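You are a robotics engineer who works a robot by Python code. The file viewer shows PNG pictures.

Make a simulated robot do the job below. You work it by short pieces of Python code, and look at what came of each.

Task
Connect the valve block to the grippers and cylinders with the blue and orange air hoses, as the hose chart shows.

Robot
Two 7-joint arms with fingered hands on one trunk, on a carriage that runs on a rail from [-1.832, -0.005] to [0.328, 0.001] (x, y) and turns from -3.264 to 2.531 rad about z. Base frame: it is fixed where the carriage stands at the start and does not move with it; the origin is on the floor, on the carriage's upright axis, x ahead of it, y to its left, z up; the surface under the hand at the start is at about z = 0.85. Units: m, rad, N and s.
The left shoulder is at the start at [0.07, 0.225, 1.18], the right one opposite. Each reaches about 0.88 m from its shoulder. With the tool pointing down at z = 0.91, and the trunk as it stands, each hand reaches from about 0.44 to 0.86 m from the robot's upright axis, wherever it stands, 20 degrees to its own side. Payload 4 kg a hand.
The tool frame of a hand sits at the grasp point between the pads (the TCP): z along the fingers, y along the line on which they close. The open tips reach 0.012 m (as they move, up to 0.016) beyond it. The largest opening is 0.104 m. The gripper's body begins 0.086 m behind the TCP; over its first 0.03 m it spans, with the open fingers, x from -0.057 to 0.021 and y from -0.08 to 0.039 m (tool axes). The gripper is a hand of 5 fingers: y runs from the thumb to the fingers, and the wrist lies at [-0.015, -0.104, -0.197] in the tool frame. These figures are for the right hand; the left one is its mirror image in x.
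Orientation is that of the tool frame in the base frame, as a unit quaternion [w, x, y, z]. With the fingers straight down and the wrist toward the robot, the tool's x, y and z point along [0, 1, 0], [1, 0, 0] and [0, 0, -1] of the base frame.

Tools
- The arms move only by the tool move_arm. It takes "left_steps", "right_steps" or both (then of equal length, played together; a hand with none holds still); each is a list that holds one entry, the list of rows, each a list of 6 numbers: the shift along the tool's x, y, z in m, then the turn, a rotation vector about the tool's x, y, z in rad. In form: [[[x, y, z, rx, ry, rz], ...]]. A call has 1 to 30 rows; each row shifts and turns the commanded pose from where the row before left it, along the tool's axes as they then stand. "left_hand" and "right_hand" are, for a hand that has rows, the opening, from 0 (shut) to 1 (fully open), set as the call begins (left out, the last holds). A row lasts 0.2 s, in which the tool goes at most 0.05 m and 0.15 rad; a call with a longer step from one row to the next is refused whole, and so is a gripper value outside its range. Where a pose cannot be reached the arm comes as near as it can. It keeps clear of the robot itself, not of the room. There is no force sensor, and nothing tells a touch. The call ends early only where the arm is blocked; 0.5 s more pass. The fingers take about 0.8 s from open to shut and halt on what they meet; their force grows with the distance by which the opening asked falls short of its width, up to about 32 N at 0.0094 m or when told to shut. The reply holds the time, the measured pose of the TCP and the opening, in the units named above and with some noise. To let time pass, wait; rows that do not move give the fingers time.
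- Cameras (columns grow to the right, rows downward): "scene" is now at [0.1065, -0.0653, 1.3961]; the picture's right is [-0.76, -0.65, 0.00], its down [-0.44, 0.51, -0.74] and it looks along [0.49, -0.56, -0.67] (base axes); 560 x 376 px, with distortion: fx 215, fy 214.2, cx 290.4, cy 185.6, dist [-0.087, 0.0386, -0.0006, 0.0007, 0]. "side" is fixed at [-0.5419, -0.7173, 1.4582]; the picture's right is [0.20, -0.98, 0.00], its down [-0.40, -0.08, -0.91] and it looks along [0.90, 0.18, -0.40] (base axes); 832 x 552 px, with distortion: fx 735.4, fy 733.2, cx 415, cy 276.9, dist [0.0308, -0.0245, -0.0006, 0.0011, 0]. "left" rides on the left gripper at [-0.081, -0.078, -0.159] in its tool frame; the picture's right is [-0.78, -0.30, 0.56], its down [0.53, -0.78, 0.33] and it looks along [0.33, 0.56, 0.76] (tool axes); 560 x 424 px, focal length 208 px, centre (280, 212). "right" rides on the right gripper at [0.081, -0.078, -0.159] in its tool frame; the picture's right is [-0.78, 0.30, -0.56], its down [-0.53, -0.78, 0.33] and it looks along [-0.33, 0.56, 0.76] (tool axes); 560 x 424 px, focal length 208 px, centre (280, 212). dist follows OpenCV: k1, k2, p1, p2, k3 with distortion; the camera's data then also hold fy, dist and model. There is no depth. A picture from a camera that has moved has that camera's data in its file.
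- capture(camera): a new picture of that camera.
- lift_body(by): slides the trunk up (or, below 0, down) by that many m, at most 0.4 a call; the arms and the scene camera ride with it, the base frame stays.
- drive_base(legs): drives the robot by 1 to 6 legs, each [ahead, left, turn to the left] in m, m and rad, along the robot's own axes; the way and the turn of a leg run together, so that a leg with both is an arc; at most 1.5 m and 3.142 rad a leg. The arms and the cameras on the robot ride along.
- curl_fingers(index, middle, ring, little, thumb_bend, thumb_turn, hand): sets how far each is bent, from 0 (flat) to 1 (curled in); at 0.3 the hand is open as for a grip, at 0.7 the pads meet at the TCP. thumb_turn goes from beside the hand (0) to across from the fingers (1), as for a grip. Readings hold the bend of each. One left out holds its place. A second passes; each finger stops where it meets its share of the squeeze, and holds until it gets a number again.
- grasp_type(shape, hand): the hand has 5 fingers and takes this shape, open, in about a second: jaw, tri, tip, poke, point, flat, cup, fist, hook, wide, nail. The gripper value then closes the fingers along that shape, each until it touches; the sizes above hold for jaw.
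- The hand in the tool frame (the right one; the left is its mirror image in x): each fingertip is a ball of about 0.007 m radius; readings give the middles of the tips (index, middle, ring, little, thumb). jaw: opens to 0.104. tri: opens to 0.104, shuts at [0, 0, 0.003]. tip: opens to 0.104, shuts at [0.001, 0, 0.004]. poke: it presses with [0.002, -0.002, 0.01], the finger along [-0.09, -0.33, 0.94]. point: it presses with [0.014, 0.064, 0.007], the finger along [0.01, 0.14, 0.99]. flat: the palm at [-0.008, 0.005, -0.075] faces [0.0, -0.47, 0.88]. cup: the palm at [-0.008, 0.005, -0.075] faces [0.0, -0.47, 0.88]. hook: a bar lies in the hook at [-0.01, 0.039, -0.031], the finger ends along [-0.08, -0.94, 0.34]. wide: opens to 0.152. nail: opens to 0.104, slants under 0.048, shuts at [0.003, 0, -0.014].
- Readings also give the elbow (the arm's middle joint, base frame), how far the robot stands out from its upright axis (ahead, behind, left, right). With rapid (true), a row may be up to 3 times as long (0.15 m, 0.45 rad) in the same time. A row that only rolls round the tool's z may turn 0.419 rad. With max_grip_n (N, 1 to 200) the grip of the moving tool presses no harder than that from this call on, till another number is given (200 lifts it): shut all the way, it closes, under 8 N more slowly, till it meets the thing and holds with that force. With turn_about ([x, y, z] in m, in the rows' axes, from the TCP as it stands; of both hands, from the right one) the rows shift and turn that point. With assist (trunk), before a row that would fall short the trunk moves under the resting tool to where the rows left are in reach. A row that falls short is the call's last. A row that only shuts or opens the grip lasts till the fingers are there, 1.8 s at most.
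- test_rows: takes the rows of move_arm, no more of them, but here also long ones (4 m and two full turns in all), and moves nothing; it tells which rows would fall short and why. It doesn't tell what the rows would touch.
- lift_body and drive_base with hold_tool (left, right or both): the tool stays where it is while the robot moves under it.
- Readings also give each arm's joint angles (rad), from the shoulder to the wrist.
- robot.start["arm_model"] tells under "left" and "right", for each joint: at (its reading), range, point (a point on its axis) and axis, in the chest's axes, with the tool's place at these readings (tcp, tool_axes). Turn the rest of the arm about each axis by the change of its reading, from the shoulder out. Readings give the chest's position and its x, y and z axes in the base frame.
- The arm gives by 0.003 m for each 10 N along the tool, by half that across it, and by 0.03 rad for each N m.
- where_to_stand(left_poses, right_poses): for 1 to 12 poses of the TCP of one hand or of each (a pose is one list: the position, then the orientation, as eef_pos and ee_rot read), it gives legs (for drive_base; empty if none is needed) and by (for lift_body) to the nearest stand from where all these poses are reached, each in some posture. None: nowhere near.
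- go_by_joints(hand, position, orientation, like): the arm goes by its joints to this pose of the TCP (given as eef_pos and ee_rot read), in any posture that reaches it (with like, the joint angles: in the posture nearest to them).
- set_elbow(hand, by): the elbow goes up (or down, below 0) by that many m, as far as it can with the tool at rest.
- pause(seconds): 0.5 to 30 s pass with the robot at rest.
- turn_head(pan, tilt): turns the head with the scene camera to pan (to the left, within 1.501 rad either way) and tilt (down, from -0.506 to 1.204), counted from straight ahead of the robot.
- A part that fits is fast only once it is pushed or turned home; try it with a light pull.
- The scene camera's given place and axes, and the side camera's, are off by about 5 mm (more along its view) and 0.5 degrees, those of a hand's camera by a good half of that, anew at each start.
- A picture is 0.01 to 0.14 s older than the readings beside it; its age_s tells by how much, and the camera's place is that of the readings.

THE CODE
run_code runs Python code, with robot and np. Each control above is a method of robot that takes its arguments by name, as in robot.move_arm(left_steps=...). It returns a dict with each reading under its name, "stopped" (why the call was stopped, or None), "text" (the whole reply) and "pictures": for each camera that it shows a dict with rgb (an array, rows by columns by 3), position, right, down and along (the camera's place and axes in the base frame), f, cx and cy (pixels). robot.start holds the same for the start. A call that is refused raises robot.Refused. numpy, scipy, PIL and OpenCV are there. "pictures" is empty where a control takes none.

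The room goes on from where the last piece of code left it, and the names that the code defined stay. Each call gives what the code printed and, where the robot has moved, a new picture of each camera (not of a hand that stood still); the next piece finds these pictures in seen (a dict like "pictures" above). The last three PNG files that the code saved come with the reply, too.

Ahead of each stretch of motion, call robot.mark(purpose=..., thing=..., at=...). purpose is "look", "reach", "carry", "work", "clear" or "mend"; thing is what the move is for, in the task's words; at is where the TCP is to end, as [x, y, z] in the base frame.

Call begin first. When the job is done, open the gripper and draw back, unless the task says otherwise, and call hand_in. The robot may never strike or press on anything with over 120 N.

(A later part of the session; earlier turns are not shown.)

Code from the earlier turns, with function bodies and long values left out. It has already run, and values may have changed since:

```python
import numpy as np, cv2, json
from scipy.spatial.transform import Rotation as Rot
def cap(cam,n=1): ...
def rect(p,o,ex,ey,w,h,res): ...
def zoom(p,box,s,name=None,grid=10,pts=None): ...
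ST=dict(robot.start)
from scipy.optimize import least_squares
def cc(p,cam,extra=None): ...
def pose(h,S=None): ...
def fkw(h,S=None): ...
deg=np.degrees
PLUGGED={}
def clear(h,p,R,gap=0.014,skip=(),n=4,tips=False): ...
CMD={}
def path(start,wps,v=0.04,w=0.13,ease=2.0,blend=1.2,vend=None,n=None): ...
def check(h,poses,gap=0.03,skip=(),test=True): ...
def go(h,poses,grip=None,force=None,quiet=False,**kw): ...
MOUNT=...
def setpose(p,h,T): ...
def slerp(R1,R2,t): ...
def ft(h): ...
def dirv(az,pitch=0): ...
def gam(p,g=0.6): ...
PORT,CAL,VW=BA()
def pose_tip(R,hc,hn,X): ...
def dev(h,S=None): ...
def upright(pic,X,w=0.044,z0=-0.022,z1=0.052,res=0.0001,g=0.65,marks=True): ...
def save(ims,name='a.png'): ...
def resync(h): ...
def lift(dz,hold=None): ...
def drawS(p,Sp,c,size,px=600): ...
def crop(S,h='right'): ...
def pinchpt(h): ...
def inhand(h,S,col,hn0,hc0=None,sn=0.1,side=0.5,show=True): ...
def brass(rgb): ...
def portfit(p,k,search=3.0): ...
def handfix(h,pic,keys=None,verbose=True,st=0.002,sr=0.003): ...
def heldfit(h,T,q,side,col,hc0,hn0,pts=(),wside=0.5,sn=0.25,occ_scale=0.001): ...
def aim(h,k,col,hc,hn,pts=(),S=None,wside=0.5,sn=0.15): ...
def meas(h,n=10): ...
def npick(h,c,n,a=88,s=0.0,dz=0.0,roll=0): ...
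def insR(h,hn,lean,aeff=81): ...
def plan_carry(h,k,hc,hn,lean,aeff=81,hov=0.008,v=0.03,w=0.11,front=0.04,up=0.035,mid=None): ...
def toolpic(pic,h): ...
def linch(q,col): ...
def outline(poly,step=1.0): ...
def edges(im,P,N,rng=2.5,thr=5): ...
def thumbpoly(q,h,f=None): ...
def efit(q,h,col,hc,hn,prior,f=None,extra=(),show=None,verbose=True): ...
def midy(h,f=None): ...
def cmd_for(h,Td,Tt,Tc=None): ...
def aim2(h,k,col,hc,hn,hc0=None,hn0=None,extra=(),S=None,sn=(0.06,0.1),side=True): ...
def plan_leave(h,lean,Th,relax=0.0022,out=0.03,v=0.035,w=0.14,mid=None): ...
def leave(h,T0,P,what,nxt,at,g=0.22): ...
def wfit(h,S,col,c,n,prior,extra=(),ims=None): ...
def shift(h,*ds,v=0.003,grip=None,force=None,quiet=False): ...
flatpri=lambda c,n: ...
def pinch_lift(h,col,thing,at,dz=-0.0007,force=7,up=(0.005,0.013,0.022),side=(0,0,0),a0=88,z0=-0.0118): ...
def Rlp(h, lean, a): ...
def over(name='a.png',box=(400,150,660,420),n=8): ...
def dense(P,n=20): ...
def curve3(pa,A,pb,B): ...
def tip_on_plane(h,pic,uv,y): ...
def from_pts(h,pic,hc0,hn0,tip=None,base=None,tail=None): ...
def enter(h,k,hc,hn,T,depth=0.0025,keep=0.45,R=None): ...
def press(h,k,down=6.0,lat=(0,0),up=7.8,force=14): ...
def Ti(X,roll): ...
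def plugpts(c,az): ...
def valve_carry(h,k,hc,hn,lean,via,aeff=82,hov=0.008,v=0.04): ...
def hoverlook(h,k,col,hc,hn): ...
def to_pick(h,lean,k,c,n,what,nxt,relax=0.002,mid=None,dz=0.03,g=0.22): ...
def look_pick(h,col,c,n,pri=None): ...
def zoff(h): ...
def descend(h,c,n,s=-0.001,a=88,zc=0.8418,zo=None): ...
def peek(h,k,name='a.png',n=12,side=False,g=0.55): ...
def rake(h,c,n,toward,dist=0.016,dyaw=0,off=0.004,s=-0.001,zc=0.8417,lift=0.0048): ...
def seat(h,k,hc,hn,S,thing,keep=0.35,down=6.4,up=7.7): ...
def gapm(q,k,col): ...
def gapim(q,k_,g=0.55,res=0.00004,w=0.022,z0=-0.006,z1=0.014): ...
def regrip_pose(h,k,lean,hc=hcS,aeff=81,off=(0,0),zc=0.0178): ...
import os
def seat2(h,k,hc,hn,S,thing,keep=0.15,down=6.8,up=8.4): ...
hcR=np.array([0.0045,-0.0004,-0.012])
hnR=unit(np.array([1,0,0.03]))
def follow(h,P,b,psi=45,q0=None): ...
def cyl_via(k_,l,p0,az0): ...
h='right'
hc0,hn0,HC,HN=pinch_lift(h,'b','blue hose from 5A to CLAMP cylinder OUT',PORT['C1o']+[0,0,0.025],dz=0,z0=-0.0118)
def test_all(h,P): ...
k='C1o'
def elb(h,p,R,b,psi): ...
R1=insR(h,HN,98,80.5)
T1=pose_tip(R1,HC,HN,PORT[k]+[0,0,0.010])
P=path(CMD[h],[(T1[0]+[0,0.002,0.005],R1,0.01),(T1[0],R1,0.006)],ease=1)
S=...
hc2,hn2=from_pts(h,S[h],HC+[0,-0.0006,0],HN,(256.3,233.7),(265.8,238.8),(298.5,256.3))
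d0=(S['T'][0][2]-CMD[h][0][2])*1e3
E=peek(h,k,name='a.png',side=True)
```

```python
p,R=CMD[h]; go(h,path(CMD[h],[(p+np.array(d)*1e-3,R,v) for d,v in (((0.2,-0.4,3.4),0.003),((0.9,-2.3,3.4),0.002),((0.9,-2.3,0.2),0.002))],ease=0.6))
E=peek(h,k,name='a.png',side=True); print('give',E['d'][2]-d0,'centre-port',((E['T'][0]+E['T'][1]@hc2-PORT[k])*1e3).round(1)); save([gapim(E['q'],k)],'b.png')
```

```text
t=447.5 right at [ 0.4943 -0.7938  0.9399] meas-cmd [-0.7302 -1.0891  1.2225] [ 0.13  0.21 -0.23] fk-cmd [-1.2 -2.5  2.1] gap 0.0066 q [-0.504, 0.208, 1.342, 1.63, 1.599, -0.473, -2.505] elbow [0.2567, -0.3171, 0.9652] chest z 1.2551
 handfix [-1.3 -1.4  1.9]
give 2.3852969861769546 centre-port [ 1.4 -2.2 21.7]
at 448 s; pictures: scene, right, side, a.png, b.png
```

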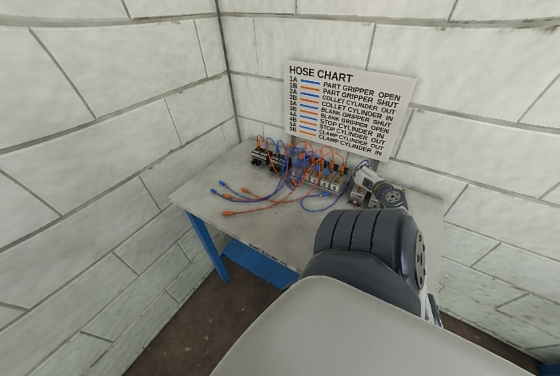

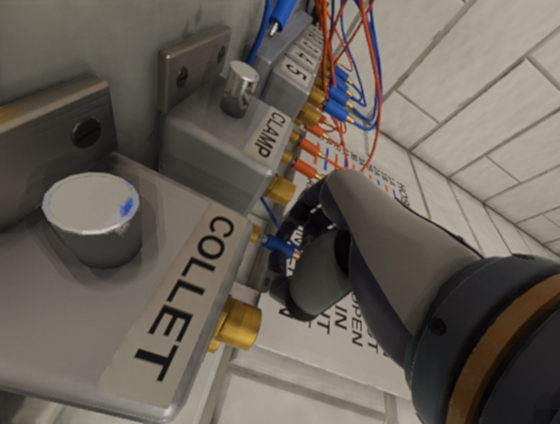

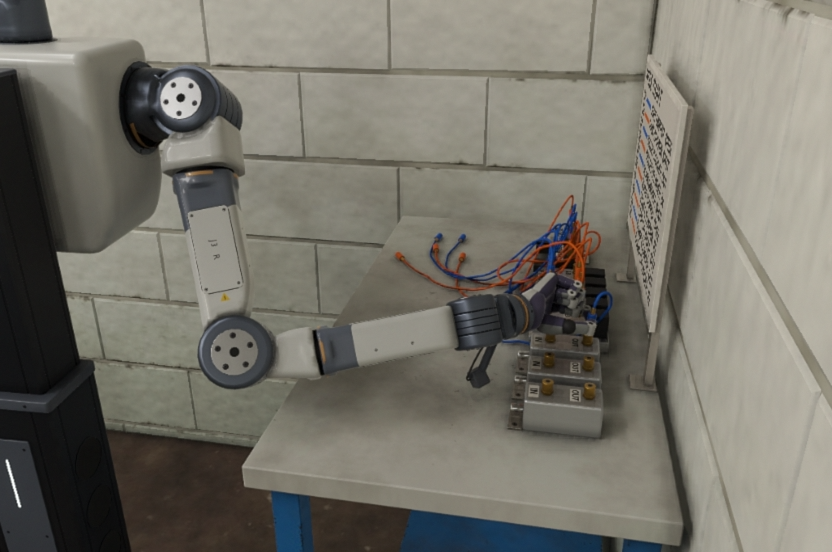

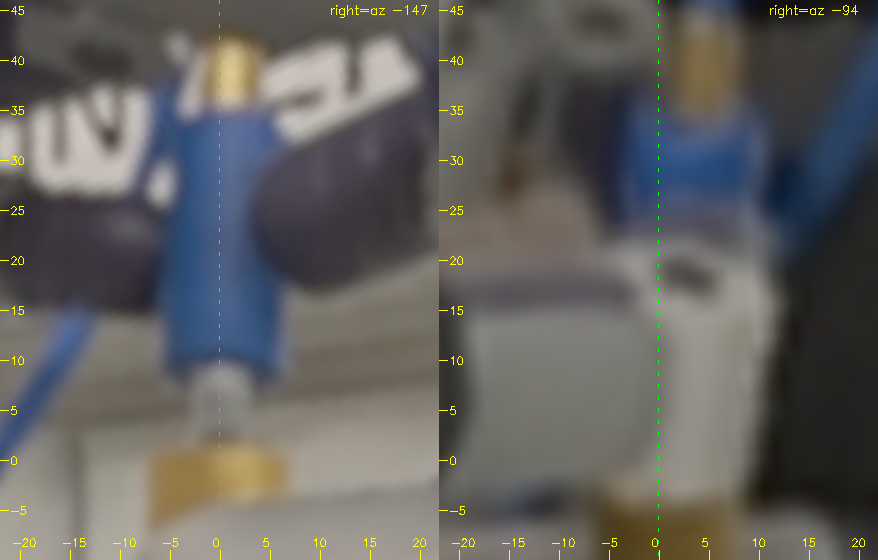

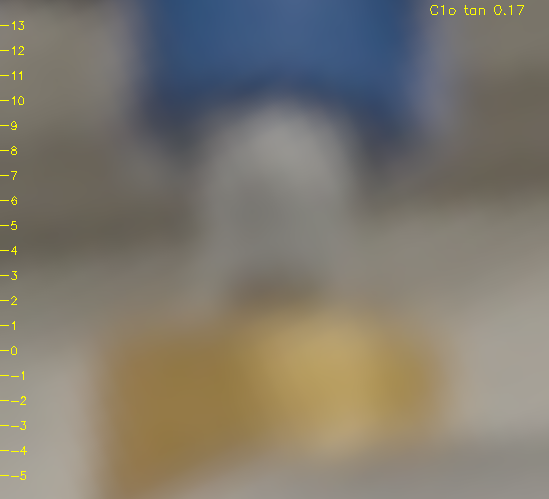

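```python
d0=1.2
shift(h,(-0.3,0.5,-1.2),(-1.3,2.2,-2.4),v=0.0015); E=peek(h,k,name='t.png'); print('give',E['d'][2]-d0,'centre-port',((E['T'][0]+E['T'][1]@hc2-PORT[k])*1e3).round(1))
if E['d'][2]-d0<1.8:
    shift(h,(0,0,-6.3),v=0.0025,grip=0,force=14); A=peek(h,k,name='t.png',side=True); print('give',A['d'][2]-d0,'centre-port',((A['T'][0]+A['T'][1]@hc2-PORT[k])*1e3).round(1))
    save([E['ims'][0]]+A['ims'],'a.png'); save([gapim(E['q'],k),gapim(A['q'],k)],'b.png'); os.remove('t.png')
```

```text
t=448.6 right at [ 0.4919 -0.7923  0.9397] meas-cmd [-1.8302 -1.7891  3.4225] [ 0.01  0.32 -0.22] fk-cmd [-1.5 -2.1  3.2] gap 0.0067 q [-0.503, 0.199, 1.344, 1.634, 1.606, -0.475, -2.515] elbow [0.2558, -0.3131, 0.9649] chest z 1.2551
 handfix [-1.2 -1.2  3.3]
give 2.0949916336402206 centre-port [ 0.2  0.2 20.7]
at 449 s; pictures: scene, side, t.png
```

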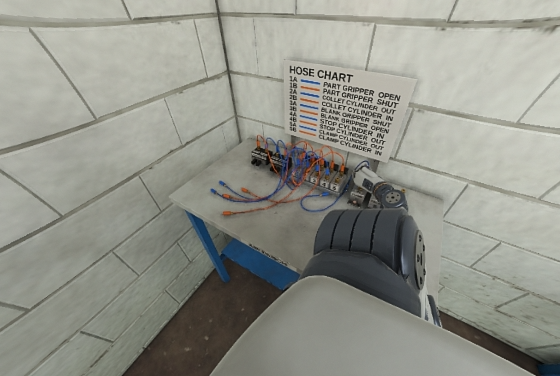

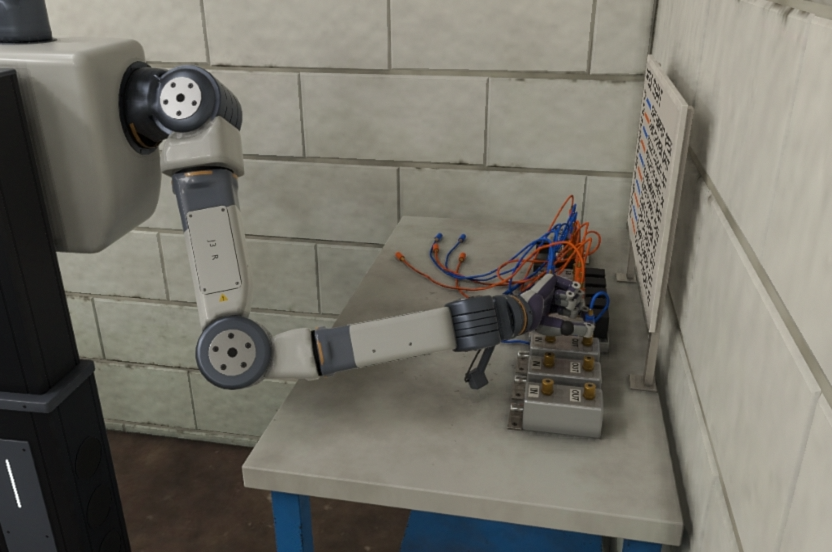

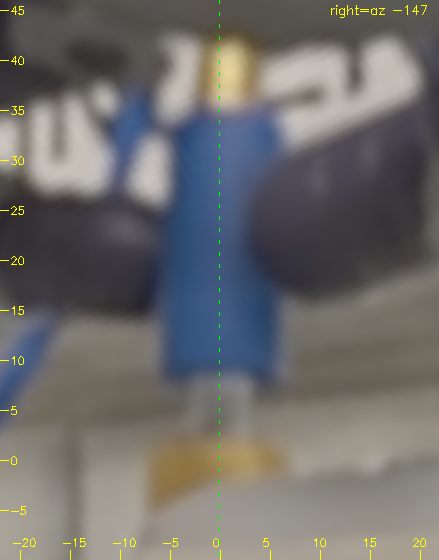

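```python
shift(h,(0.2,-0.3,-5.6),v=0.0025,grip=0,force=14); A=peek(h,k,name='t.png',side=True); print('give',A['d'][2]-d0,'centre-port',((A['T'][0]+A['T'][1]@hc2-PORT[k])*1e3).round(1))
save([E['ims'][0]]+A['ims'],'a.png'); save([gapim(E['q'],k),gapim(A['q'],k)],'b.png'); os.remove('t.png')
```

```text
t=449.8 right at [ 0.4949 -0.7919  0.9371] meas-cmd [ 0.9698 -1.0891  6.4225] [-0.19 -0.17 -0.03] fk-cmd [ 1.4 -0.4  7.3] gap 0.0057 q [-0.485, 0.197, 1.349, 1.62, 1.634, -0.485, -2.562] elbow [0.2622, -0.3143, 0.9607] chest z 1.256
 handfix [ 1.2 -0.7  6.9]
give 5.676597906705473 centre-port [ 2.8  0.3 18.7]
at 450 s; pictures: scene, right, side, a.png, b.png
```

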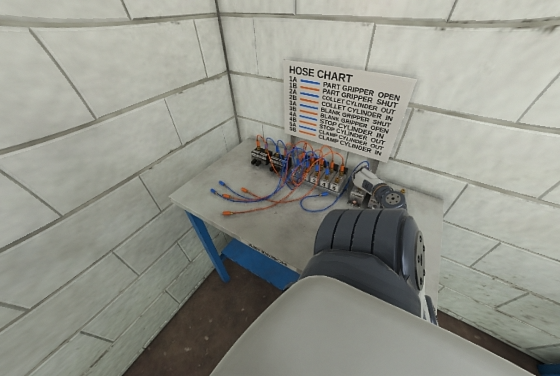

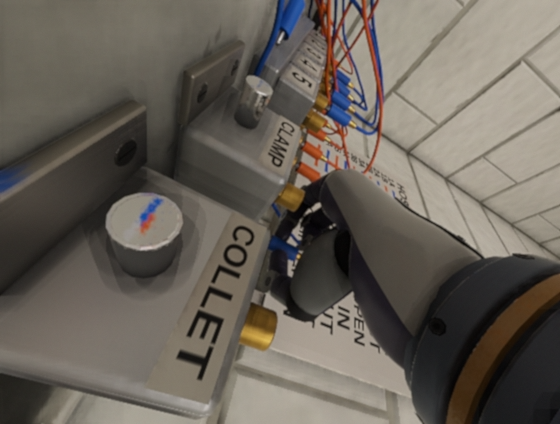

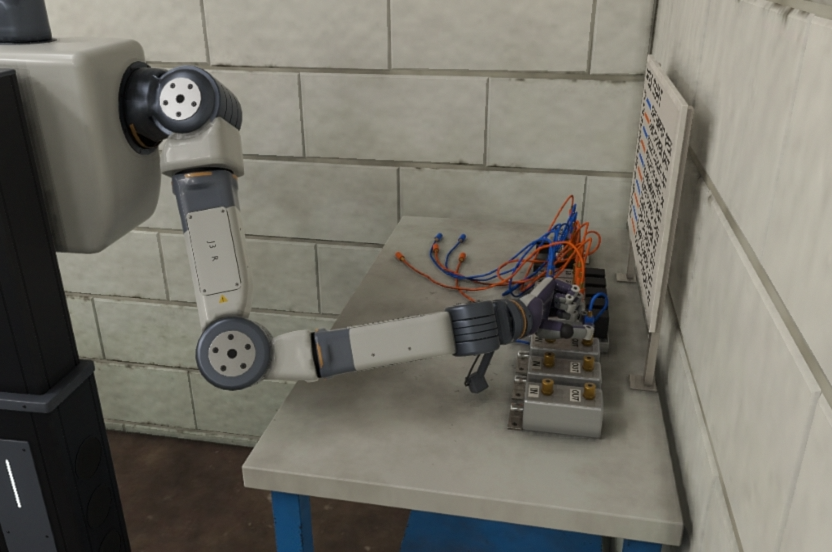

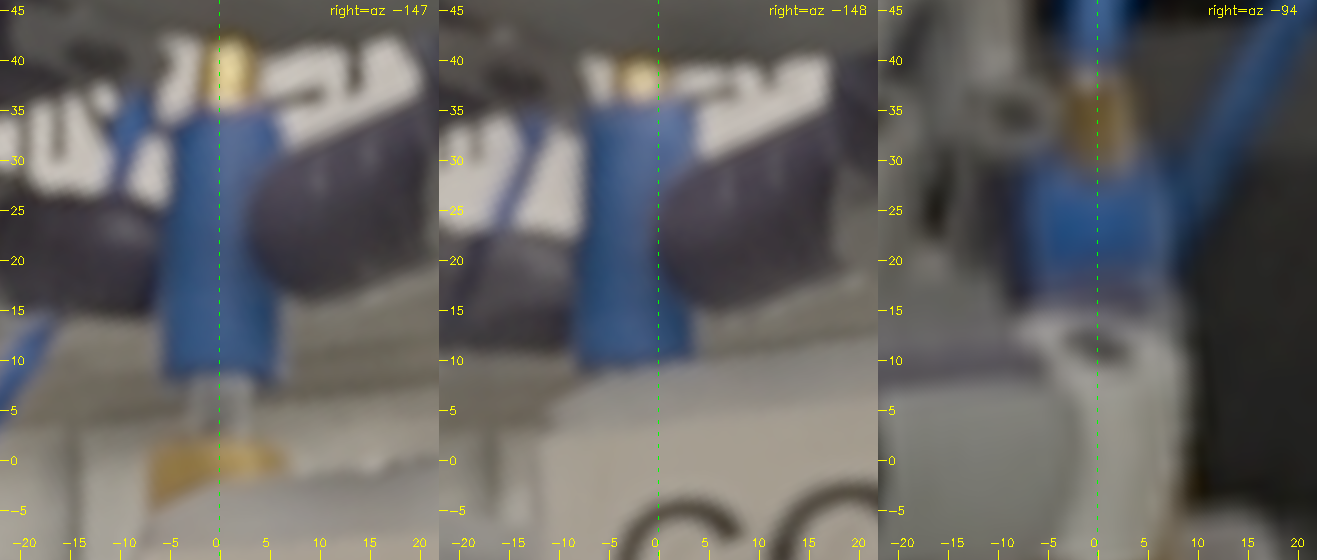

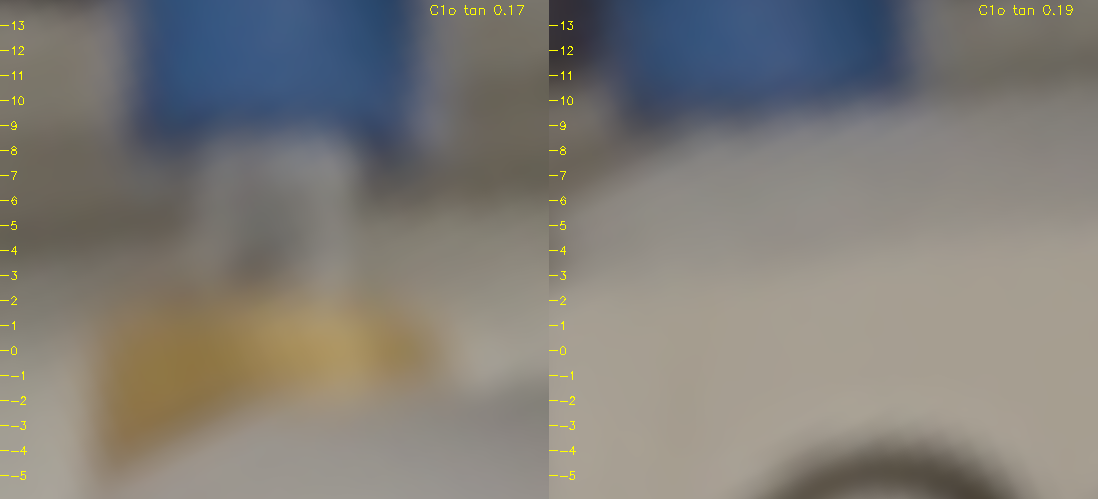

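```python
r=robot.capture(camera='right'); print(r['text'][:1500]); print(CMD[h][0])
```

```text
taken
[ 0.4939 -0.7908  0.9307]
at 450 s; pictures: none, as the robot has not moved
```

```python
print({k_:v for k_,v in r.items() if k_!='pictures'})
pc=cap('right',12); print('cam pos',pc['position'],'sd',pc['sd'])
Tr=(pose(h)[0],CMD[h][1]); print('from last reading',setpose(pc,h,Tr)['position'])
for dz in (0,-0.003,-0.006):
    T2,q2=handfix(h,setpose(pc,h,(Tr[0]+[0,0,dz],Tr[1])),st=0.006); print(dz,((T2[0]-CMD[h][0])*1e3).round(1))
sd=cc(cap('side',12),'side',VW['side'])
save([zoom(gam(E['side'],.8),(440,260,630,400),4,grid=20),zoom(gam(sd,.8),(440,260,630,400),4,grid=20)],'a.png')
save([zoom(gam(E['q'],.6),(200,130,330,350),4,grid=20),zoom(gam(pc,.6),(200,130,330,350),4,grid=20)],'b.png')
```

```text
{'stopped': None, 'text': 'taken', 'taken': ''}
cam pos [ 0.3944 -0.6323  0.878 ] sd (array([0., 0., 0.]), array([0., 0., 0.]))
from last reading [ 0.3965 -0.6329  0.881 ]
handfix [0. 0. 0.] [0. 0. 0.] []
0 [ 1.  -1.1  6.4]
handfix [-0.9 -1.5 -1.2] [-0.  0.  0.] [('C1i', [-0.0, 0.0])]
-0.003 [ 0.1 -2.6  2.2]
handfix [-1.5 -0.9  1.7] [0. 0. 0.] [('C1i', [0.0, 0.0])]
-0.006 [-0.6 -2.   2.1]
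at 450 s; pictures: a.png, b.png
```

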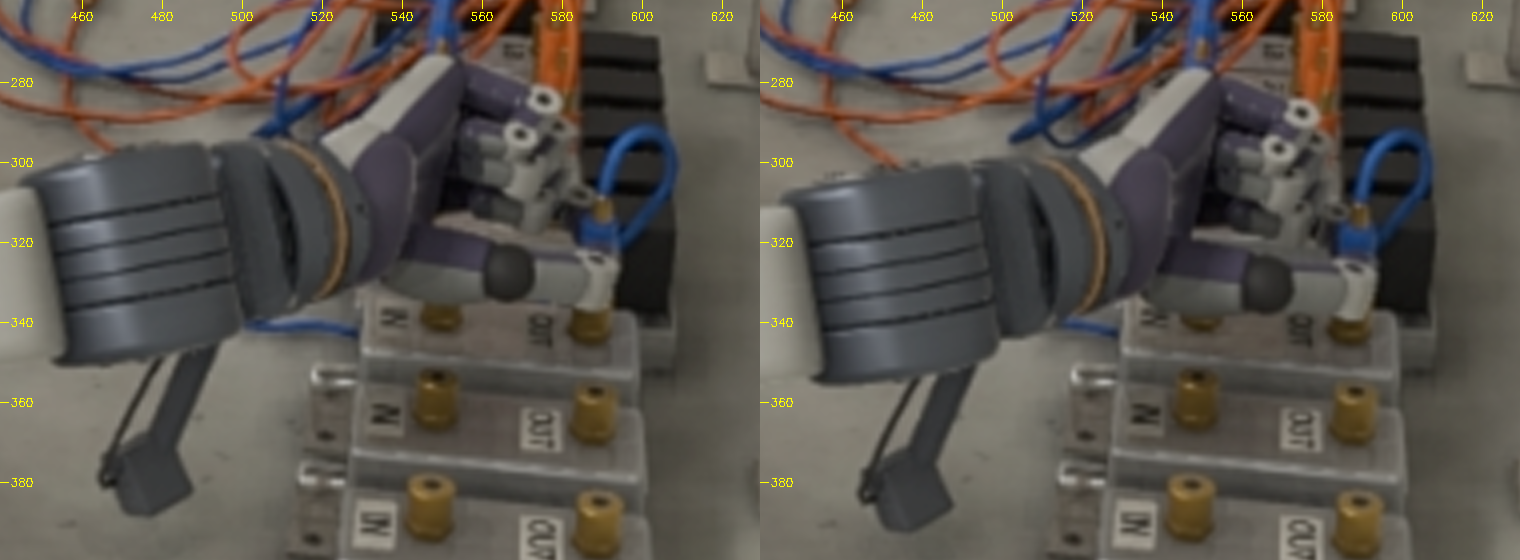

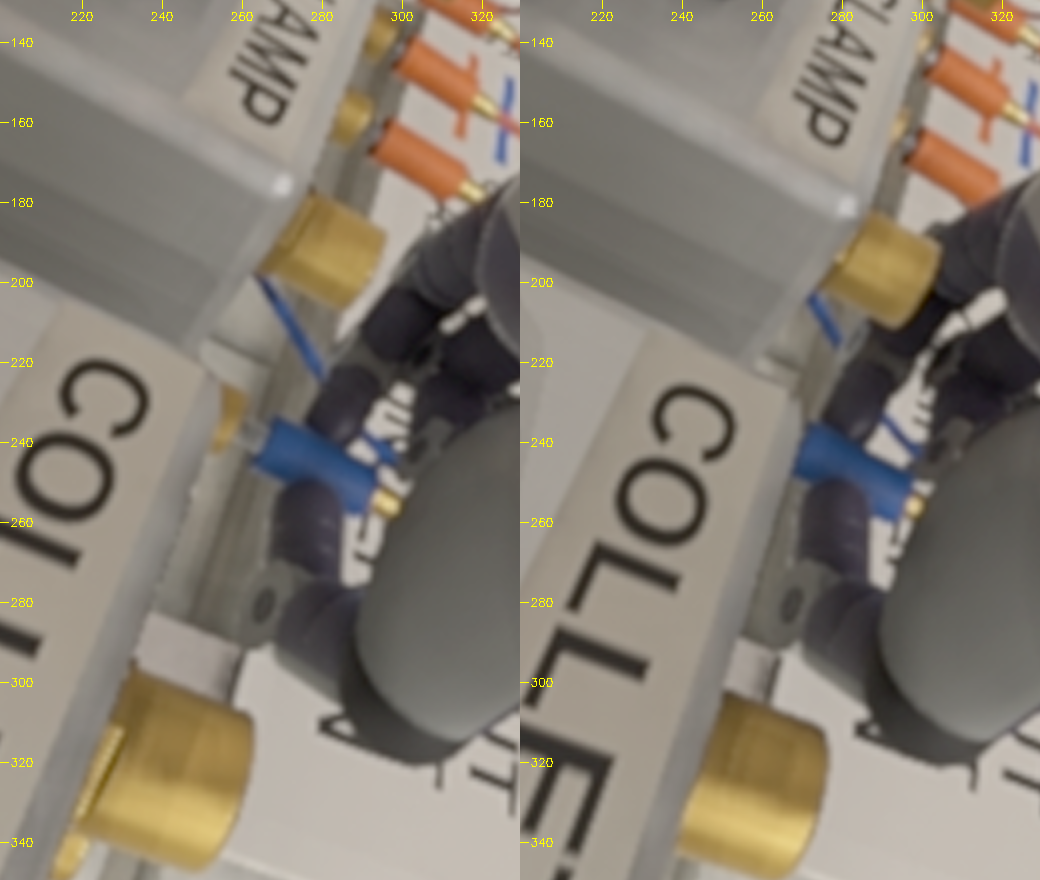

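```python
def cappose(h,pc):
    R=np.stack([pc['right'],pc['down'],pc['along']],1)@MOUNT[h][1].T; U,_,Vt=np.linalg.svd(R); R=U@Vt; return pc['position']-R@MOUNT[h][0],R
def peek(h,k,name='a.png',n=12,side=False,g=0.55,verbose=False):
    pc=cap(h,n); Tc=cappose(h,pc); S={h:cc(setpose(pc,h,CMD[h]),h)}
    pm=(pose(h)[0]+fkw(h)[0])/2
    if np.linalg.norm(Tc[0]-pm)>0.0025: pm=Tc[0]; print(' (pose from capture)',((Tc[0]-CMD[h][0])*1e3).round(1))
    T2,q2=handfix(h,setpose(pc,h,(pm,CMD[h][1])),verbose=verbose); S['d']=(T2[0]-CMD[h][0])*1e3; print(' handfix',S['d'].round(1))
    ims=[upright(q2,PORT[k],w=0.044,z0=-0.010,z1=0.046,g=g)]; S['side']=cc(cap('side',10),'side',VW['side'])
    if side: ims.append(upright(S['side'],PORT[k],w=0.044,z0=-0.010,z1=0.046))
    S['T']=T2; S['q']=q2; S['ims']=ims
    if name: save(ims,name)
    return S
Tc=cappose(h,pc); print(((Tc[0]-CMD[h][0])*1e3).round(1),deg(Rot.from_matrix(Tc[1]@CMD[h][1].T).as_rotvec()).round(2))
A=peek(h,k,name=None,side=True,verbose=True); save([E['ims'][0],upright(E['side'],PORT[k],w=0.044,z0=-0.010,z1=0.046)]+A['ims'],'a.png')
```

```text
[-1.  -0.3  3.6] [-0.11  0.04  0.03]
 (pose from capture) [-1.  -0.3  3.6]
handfix [-1.2  0.4 -1.2] [-0.01  0.14 -0.03] [('C1i', [-2.0, -0.4]), ('C2i', [1.1, 0.4])]
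 handfix [-2.3  0.1  2.4]
at 450 s; pictures: a.png
```

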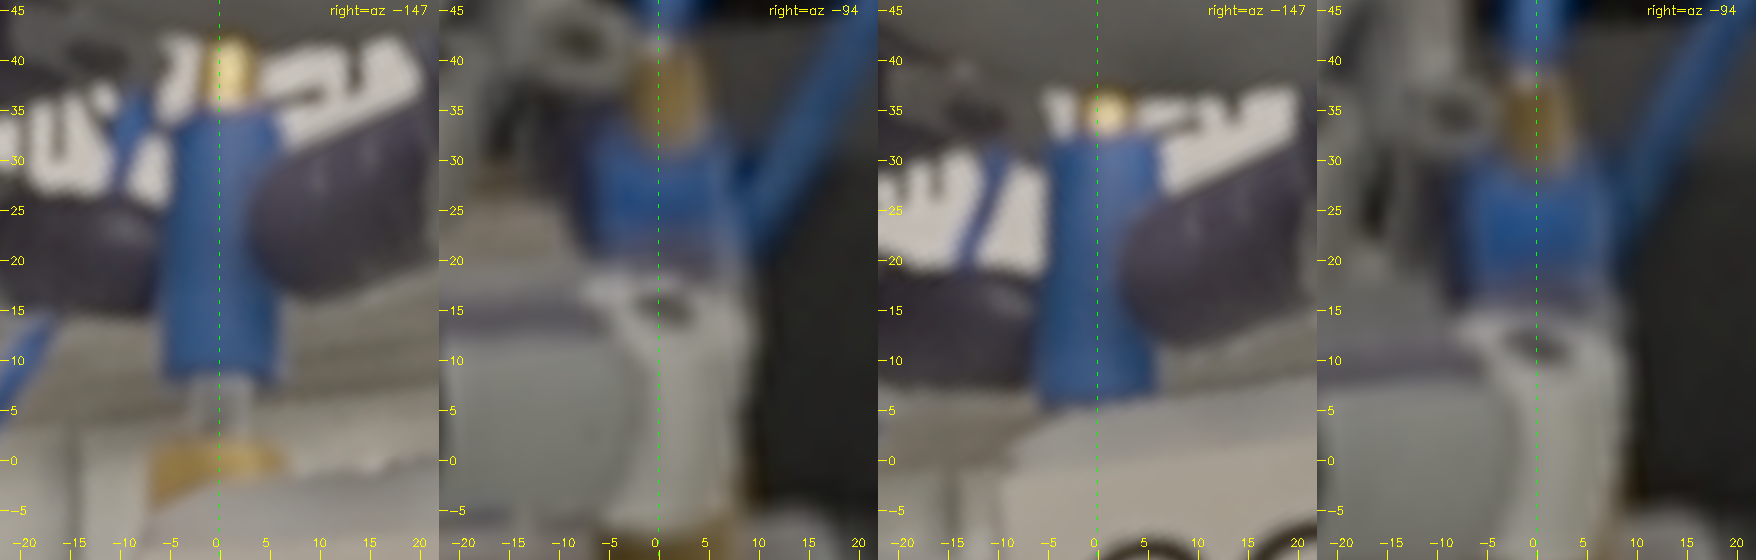

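```python
def sideshift(a,b,k,z0=0.026,z1=0.043,w=0.012):
    f=lambda p,dx,dz:rect(gam(p,.7),PORT[k]+np.array([0,w/2-dx,z1+dz]),(0,-1,0),(0,0,-1),w,z1-z0,0.0004).astype(float)
    A_=f(a,0,0); s=least_squares(lambda x:(lambda B_:(B_-B_.mean((0,1))-A_+A_.mean((0,1))).ravel())(f(b,x[0]*1e-3,x[1]*1e-3)),np.zeros(2),jac='2-point',diff_step=None,x_scale=1,method='lm') if False else None
    best=min(((np.abs((lambda B_:B_-A_)(f(b,dx*1e-3,dz*1e-3))).mean(),dx,dz) for dx in np.arange(-3,3.1,0.5) for dz in np.arange(-5,5.1,0.25)))
    return round(best[1],2),round(best[2],2),round(best[0],1)
print('entry->push',sideshift(E['side'],A['side'],k))
shift(h,(0,0,-2.0),v=0.002); A2=peek(h,k,name=None,side=True); print('push2',sideshift(A['side'],A2['side'],k))
shift(h,(0,0,7.3),v=0.004); B=peek(h,k,name=None,side=True); print('pull',sideshift(A['side'],B['side'],k)); ft(h)
save(A2['ims']+B['ims'],'a.png')
```

```text
entry->push (np.float64(-0.5), np.float64(-2.75), np.float64(8.1))
t=451.0 right at [ 0.4919 -0.7918  0.9341] meas-cmd [-2.0302 -0.9891  5.4225] [-0.09  0.07 -0.13] fk-cmd [ 0.7 -1.4  5.5] gap 0.0058 q [-0.483, 0.194, 1.351, 1.613, 1.639, -0.489, -2.571] elbow [0.263, -0.3097, 0.9599] chest z 1.2557
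 handfix [-1.9  0.5  4.1]
push2 (np.float64(0.0), np.float64(0.0), np.float64(6.4))
t=451.9 right at [ 0.4924 -0.7911  0.9364] meas-cmd [-1.5302 -0.2891  0.4225] [ 0.03  0.07 -0.01] fk-cmd [-2.8 -1.3  1. ] gap 0.0058 q [-0.496, 0.194, 1.349, 1.628, 1.62, -0.483, -2.538] elbow [0.2603, -0.3122, 0.9622] chest z 1.2561
 handfix [-2.4  0.1 -0.3]
pull (np.float64(1.0), np.float64(-0.25), np.float64(6.6))
 tips idx [  3.9   8.  -12.9] mid [ -8.3  -1.9 -58. ] thumb [  5.6 -13.  -14.9] bend [0.75, 1.0, 1.0, 1.0, 0.5, 1.0]
at 452 s; pictures: scene, side, a.png
```

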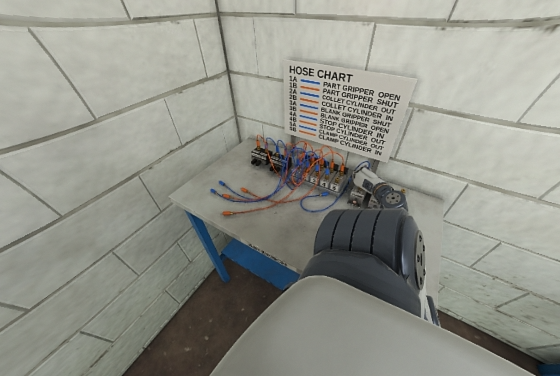

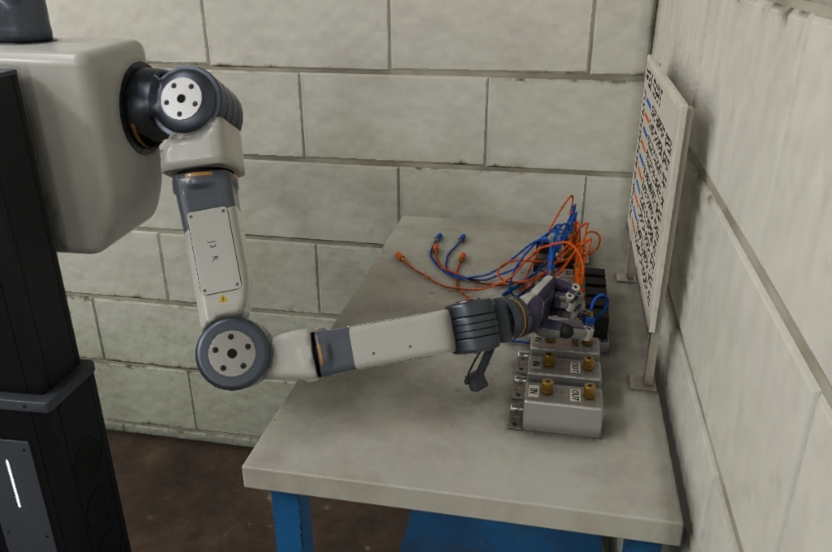

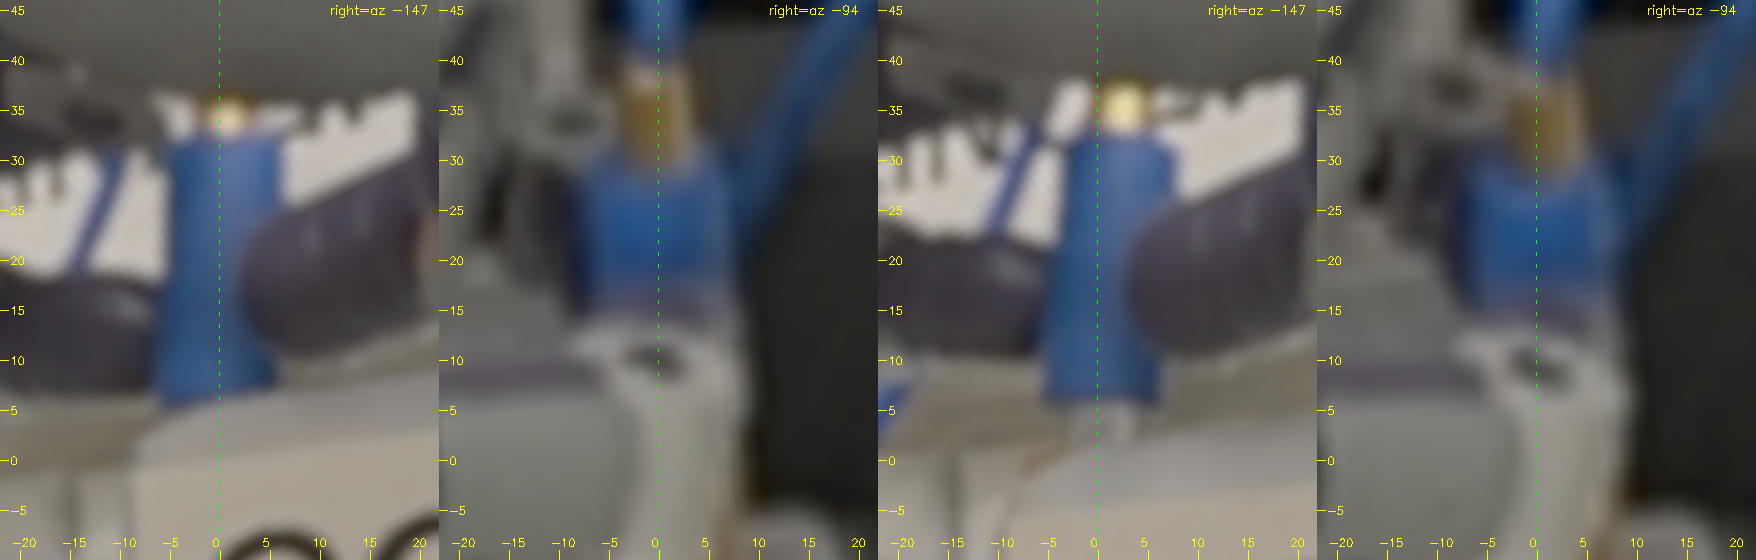

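```python
PLUGGED['C1o']='b'; hcR=np.array([0.0035,-0.0012,-0.0122])
T=regrip_pose(h,'5B',136,hc=hcR,aeff=60,zc=0.0195); OFF=np.array([-1.6,-0.8,0.5])*1e-3; T5=(T[0]-OFF,T[1])
p,R=CMD[h]; p0=p-[0,0,0.0012]; u=dirv(98); u2=dirv(136)
pre=(T5[0]+u2*0.024+[0,0,0.010],T5[1],0.015)
P=path((p0,R),[(p0+0.026*u+[0,0,0.008],R,0.02),(np.array([0.505,-0.735,0.985]),slerp(R,T5[1],0.45)),(T5[0]+u2*0.05+[0,0,0.035],slerp(R,T5[1],0.92)),pre],v=0.03,w=0.12,ease=1.5)
cl=[clear(h,a,b,0.023,('C1o',) if i<2 else (),1)[0] for i,(a,b) in enumerate(P)]; print(cl)
t=test_all(h,P); print(t[:200])
if min(c_[0] for c_ in cl)>0.004 and t.startswith('every'):
    robot.mark(purpose='clear',thing='blue hose plug in CLAMP cylinder OUT',at=[float(x) for x in P[2][0].round(3)])
    go(h,[(p0,R)],quiet=True); go(h,[(p0,R)]*2,grip=0.22,quiet=True)
    robot.mark(purpose='mend',thing='orange hose plug standing too high in valve port 5B',at=[float(x) for x in T5[0].round(3)])
    go(h,P); k='5B'; E=peek(h,k,name=None,side=True,verbose=True)
    save([upright(E['q'],PORT[k_],w=0.030,z0=-0.012,z1=0.048,g=0.55) for k_ in ('C1o','5B','4B','4A','3A')],'a.png')
```

```text
[(0.0099, 'table', 'cam'), (0.0163, 'table', 'cam'), (0.0213, 'C1o', 'thumb'), (0.0301, 'C1o', 'thumb'), (0.0413, 'C1o', 'thumb'), (0.0406, 'C1o', 'thumb'), (0.0331, 'C1o', 'thumb'), (0.0307, 'C1o', 'thumb'), (0.0303, 'C1o', 'thumb'), (0.0255, '5B', 'thumb'), (0.0164, '5B', 'thumb'), (0.0136, '5B', 'thumb')]
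every row is in reach
right fingertips at the last pose, as now bent (base frame): [[0.57, -0.741, 0.951], [0.54, -0.726, 0.983], [0.54, -0.728, 1.002], [0.54, -0.731, 1.015], [0.555, -0.755, 0.95]]
t=456.7 right at [ 0.5752 -0.7572  0.9455] meas-cmd [-1.0939 -2.038   0.3933] [ 0.32 -0.06 -0.03] fk-cmd [-1.7 -1.4  2. ] gap 0.0237 q [-0.712, 0.586, 1.278, 1.37, 1.906, -1.105, -2.477] elbow [0.2389, -0.4319, 1.0442] chest z 1.2559
handfix [0.5 0.  0.2] [-0.02 -0.08  0.04] [('4A', [-0.3, 0.6]), ('5A', [0.5, -0.0]), ('5B', [0.6, -1.3]), ('C1i', [-0.7, 0.2])]
 handfix [-0.9 -1.7  1.4]
at 457 s; pictures: scene, right, side, a.png
```

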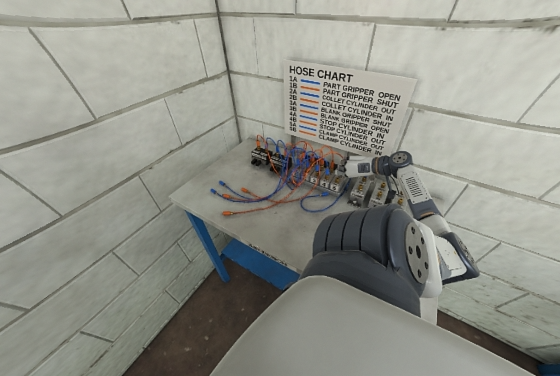

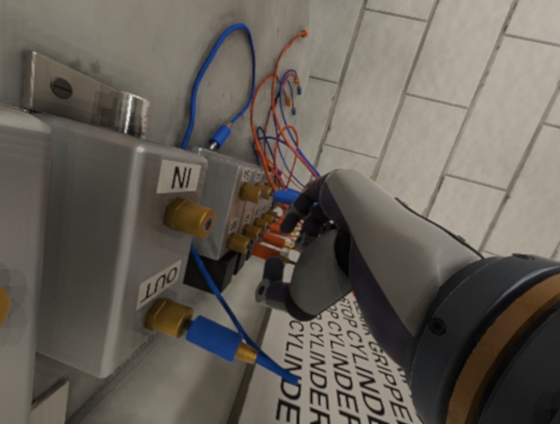

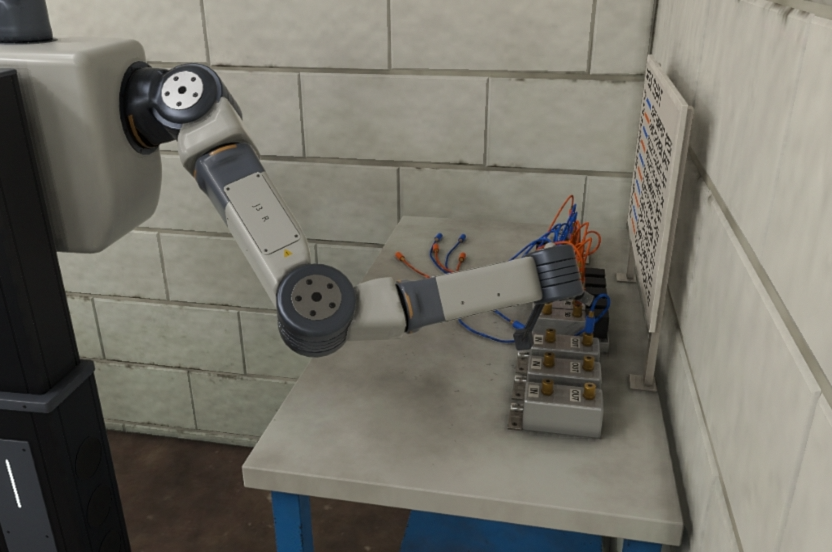

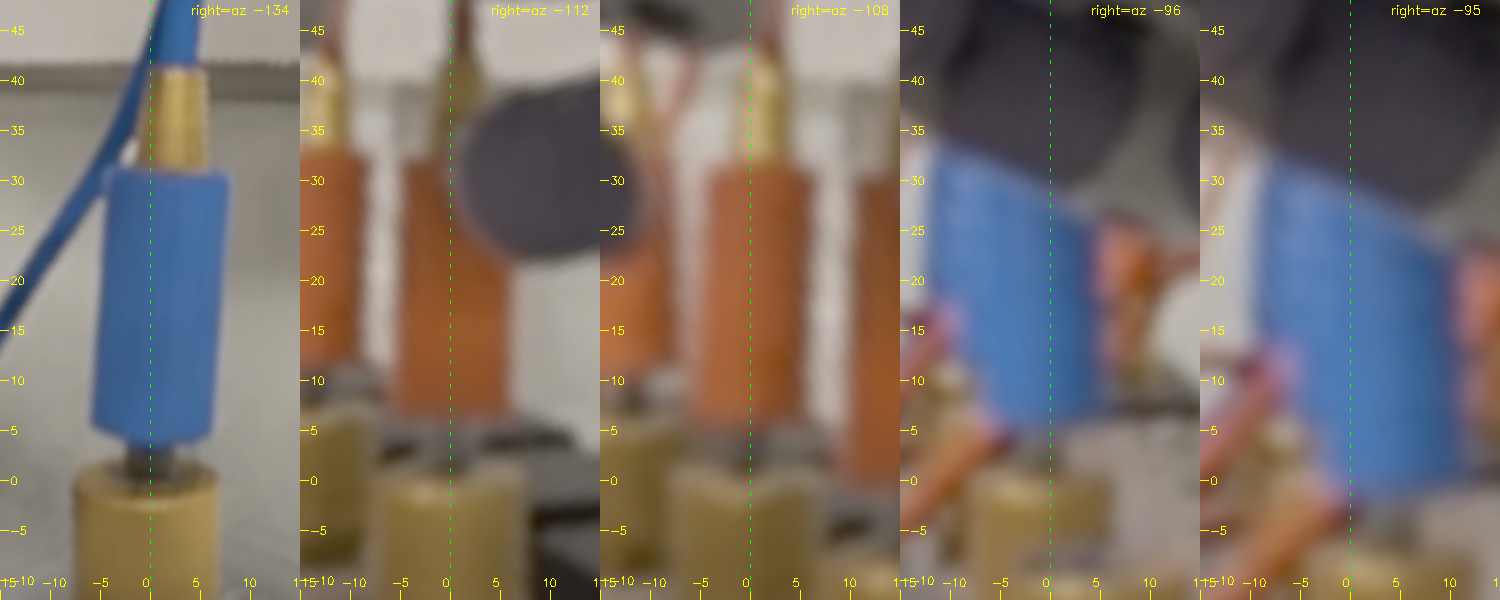

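```python
OFF=E['d']*1e-3; T=regrip_pose(h,'5B',136,hc=hcR,aeff=60,zc=0.0195,off=(0.0005,-0.0005)); T5=(T[0]-OFF,T[1])
go(h,path(CMD[h],[(T5[0]+u2*0.012+[0,0,0.002],T5[1],0.012),(T5[0],T5[1],0.008)],ease=1))
G0=peek(h,k,name=None)
go(h,[CMD[h]]*4,grip=0,force=8); ft(h); G1=peek(h,k,name=None)
shift(h,(0,0,3.0),v=0.002); ft(h); G2=peek(h,k,name=None)
save([G0['ims'][0],G1['ims'][0],G2['ims'][0]],'a.png')
```

```text
t=457.9 right at [ 0.5929 -0.7728  0.9353] meas-cmd [-0.4814 -1.369   1.0681] [ 0.32 -0.06 -0.03] fk-cmd [-1.7  0.3  1.6] gap 0.0237 q [-0.656, 0.639, 1.237, 1.276, 1.899, -1.101, -2.513] elbow [0.2629, -0.4478, 1.045] chest z 1.2559
 handfix [-1.6 -0.6  1.5]
t=459.8 right at [ 0.5927 -0.7725  0.9357] meas-cmd [-0.6814 -1.069   1.4681] [ 0.32 -0.06 -0.03] fk-cmd [-1.1  0.8  2.2] gap 0.0066 q [-0.656, 0.639, 1.237, 1.278, 1.899, -1.101, -2.512] elbow [0.265, -0.4464, 1.0442] chest z 1.2559
 tips idx [  3.    9.5 -13.9] mid [ -8.5  -4.  -55.3] thumb [  2.9 -13.4 -15.3] bend [0.75, 0.99, 1.0, 1.0, 0.5, 1.0]
 handfix [-1.7 -0.3  1.9]
t=460.9 right at [ 0.5922 -0.7737  0.9376] meas-cmd [-1.1814 -2.269   0.3681] [ 0.32 -0.06 -0.03] fk-cmd [-0.8 -3.1  0.4] gap 0.0065 q [-0.658, 0.641, 1.241, 1.279, 1.897, -1.101, -2.506] elbow [0.264, -0.446, 1.0465] chest z 1.2557
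 tips idx [  3.    9.5 -13.9] mid [ -8.9  -3.3 -57.9] thumb [  2.9 -13.4 -15.3] bend [0.75, 1.0, 1.0, 1.0, 0.5, 1.0]
 handfix [-1.  -1.3 -0.2]
at 461 s; pictures: scene, right, side, a.png
```

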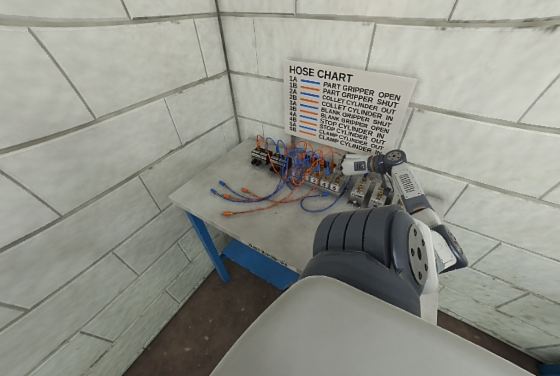

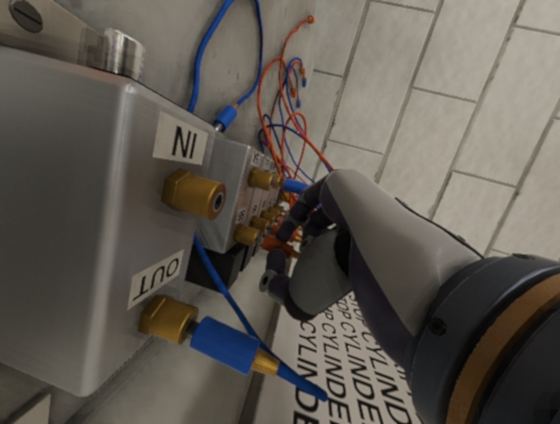

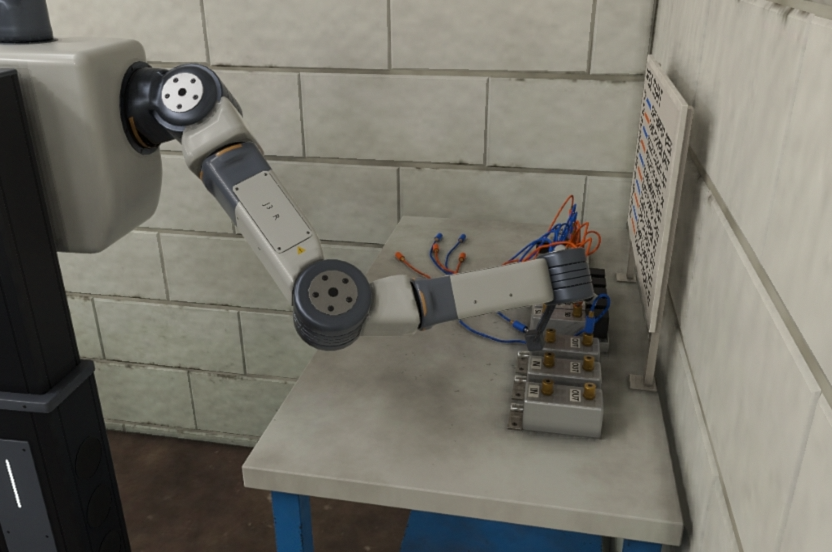

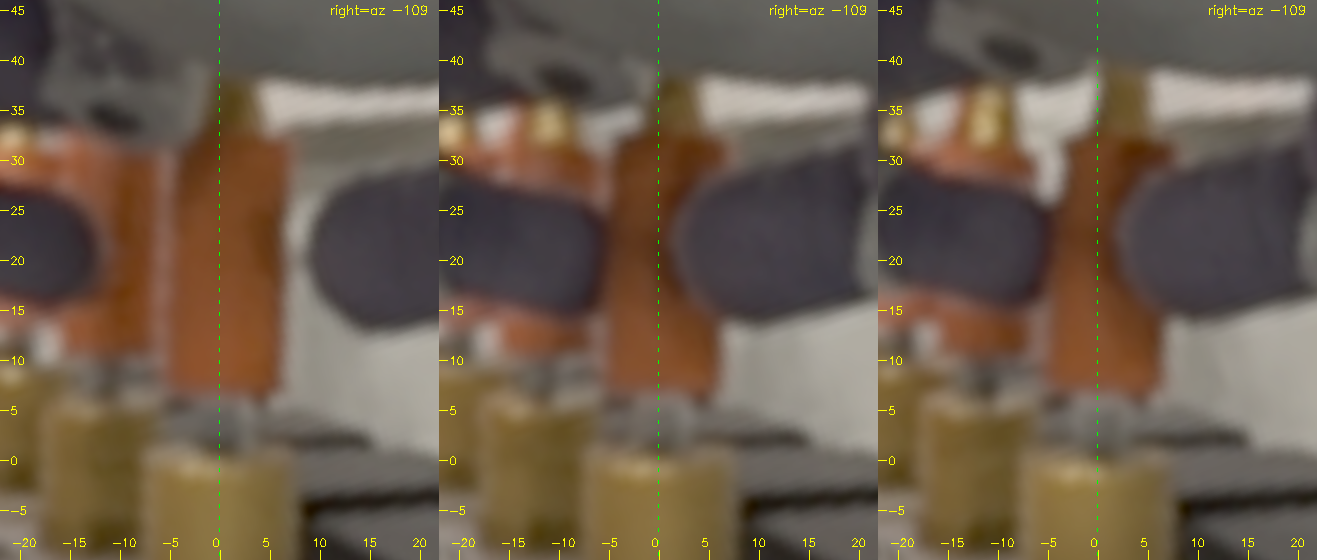

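```python
a_=dirv(-109); b_=dirv(-19)
shift(h,-1.6*a_,-1.6*a_-1.5*b_,-1.6*a_+1.2*b_,-1.2*a_,v=0.0012); ft(h); G3=peek(h,k,name=None)
save([G2['ims'][0],G3['ims'][0]],'a.png'); save([gapim(G0['q'],k),gapim(G2['q'],k),gapim(G3['q'],k)],'b.png')
```

```text
t=462.8 right at [ 0.5917 -0.7708  0.9386] meas-cmd [-2.072  -0.5036  1.3681] [ 0.32 -0.06 -0.03] fk-cmd [-1.4 -0.5  2.8] gap 0.0063 q [-0.661, 0.639, 1.243, 1.288, 1.895, -1.101, -2.501] elbow [0.262, -0.447, 1.0449] chest z 1.256
 tips idx [  3.    9.5 -13.9] mid [ -8.9  -3.3 -57.9] thumb [  2.9 -13.4 -15.3] bend [0.75, 1.0, 1.0, 1.0, 0.5, 1.0]
 handfix [-2.  -0.9  2.4]
at 463 s; pictures: scene, side, a.png, b.png
```

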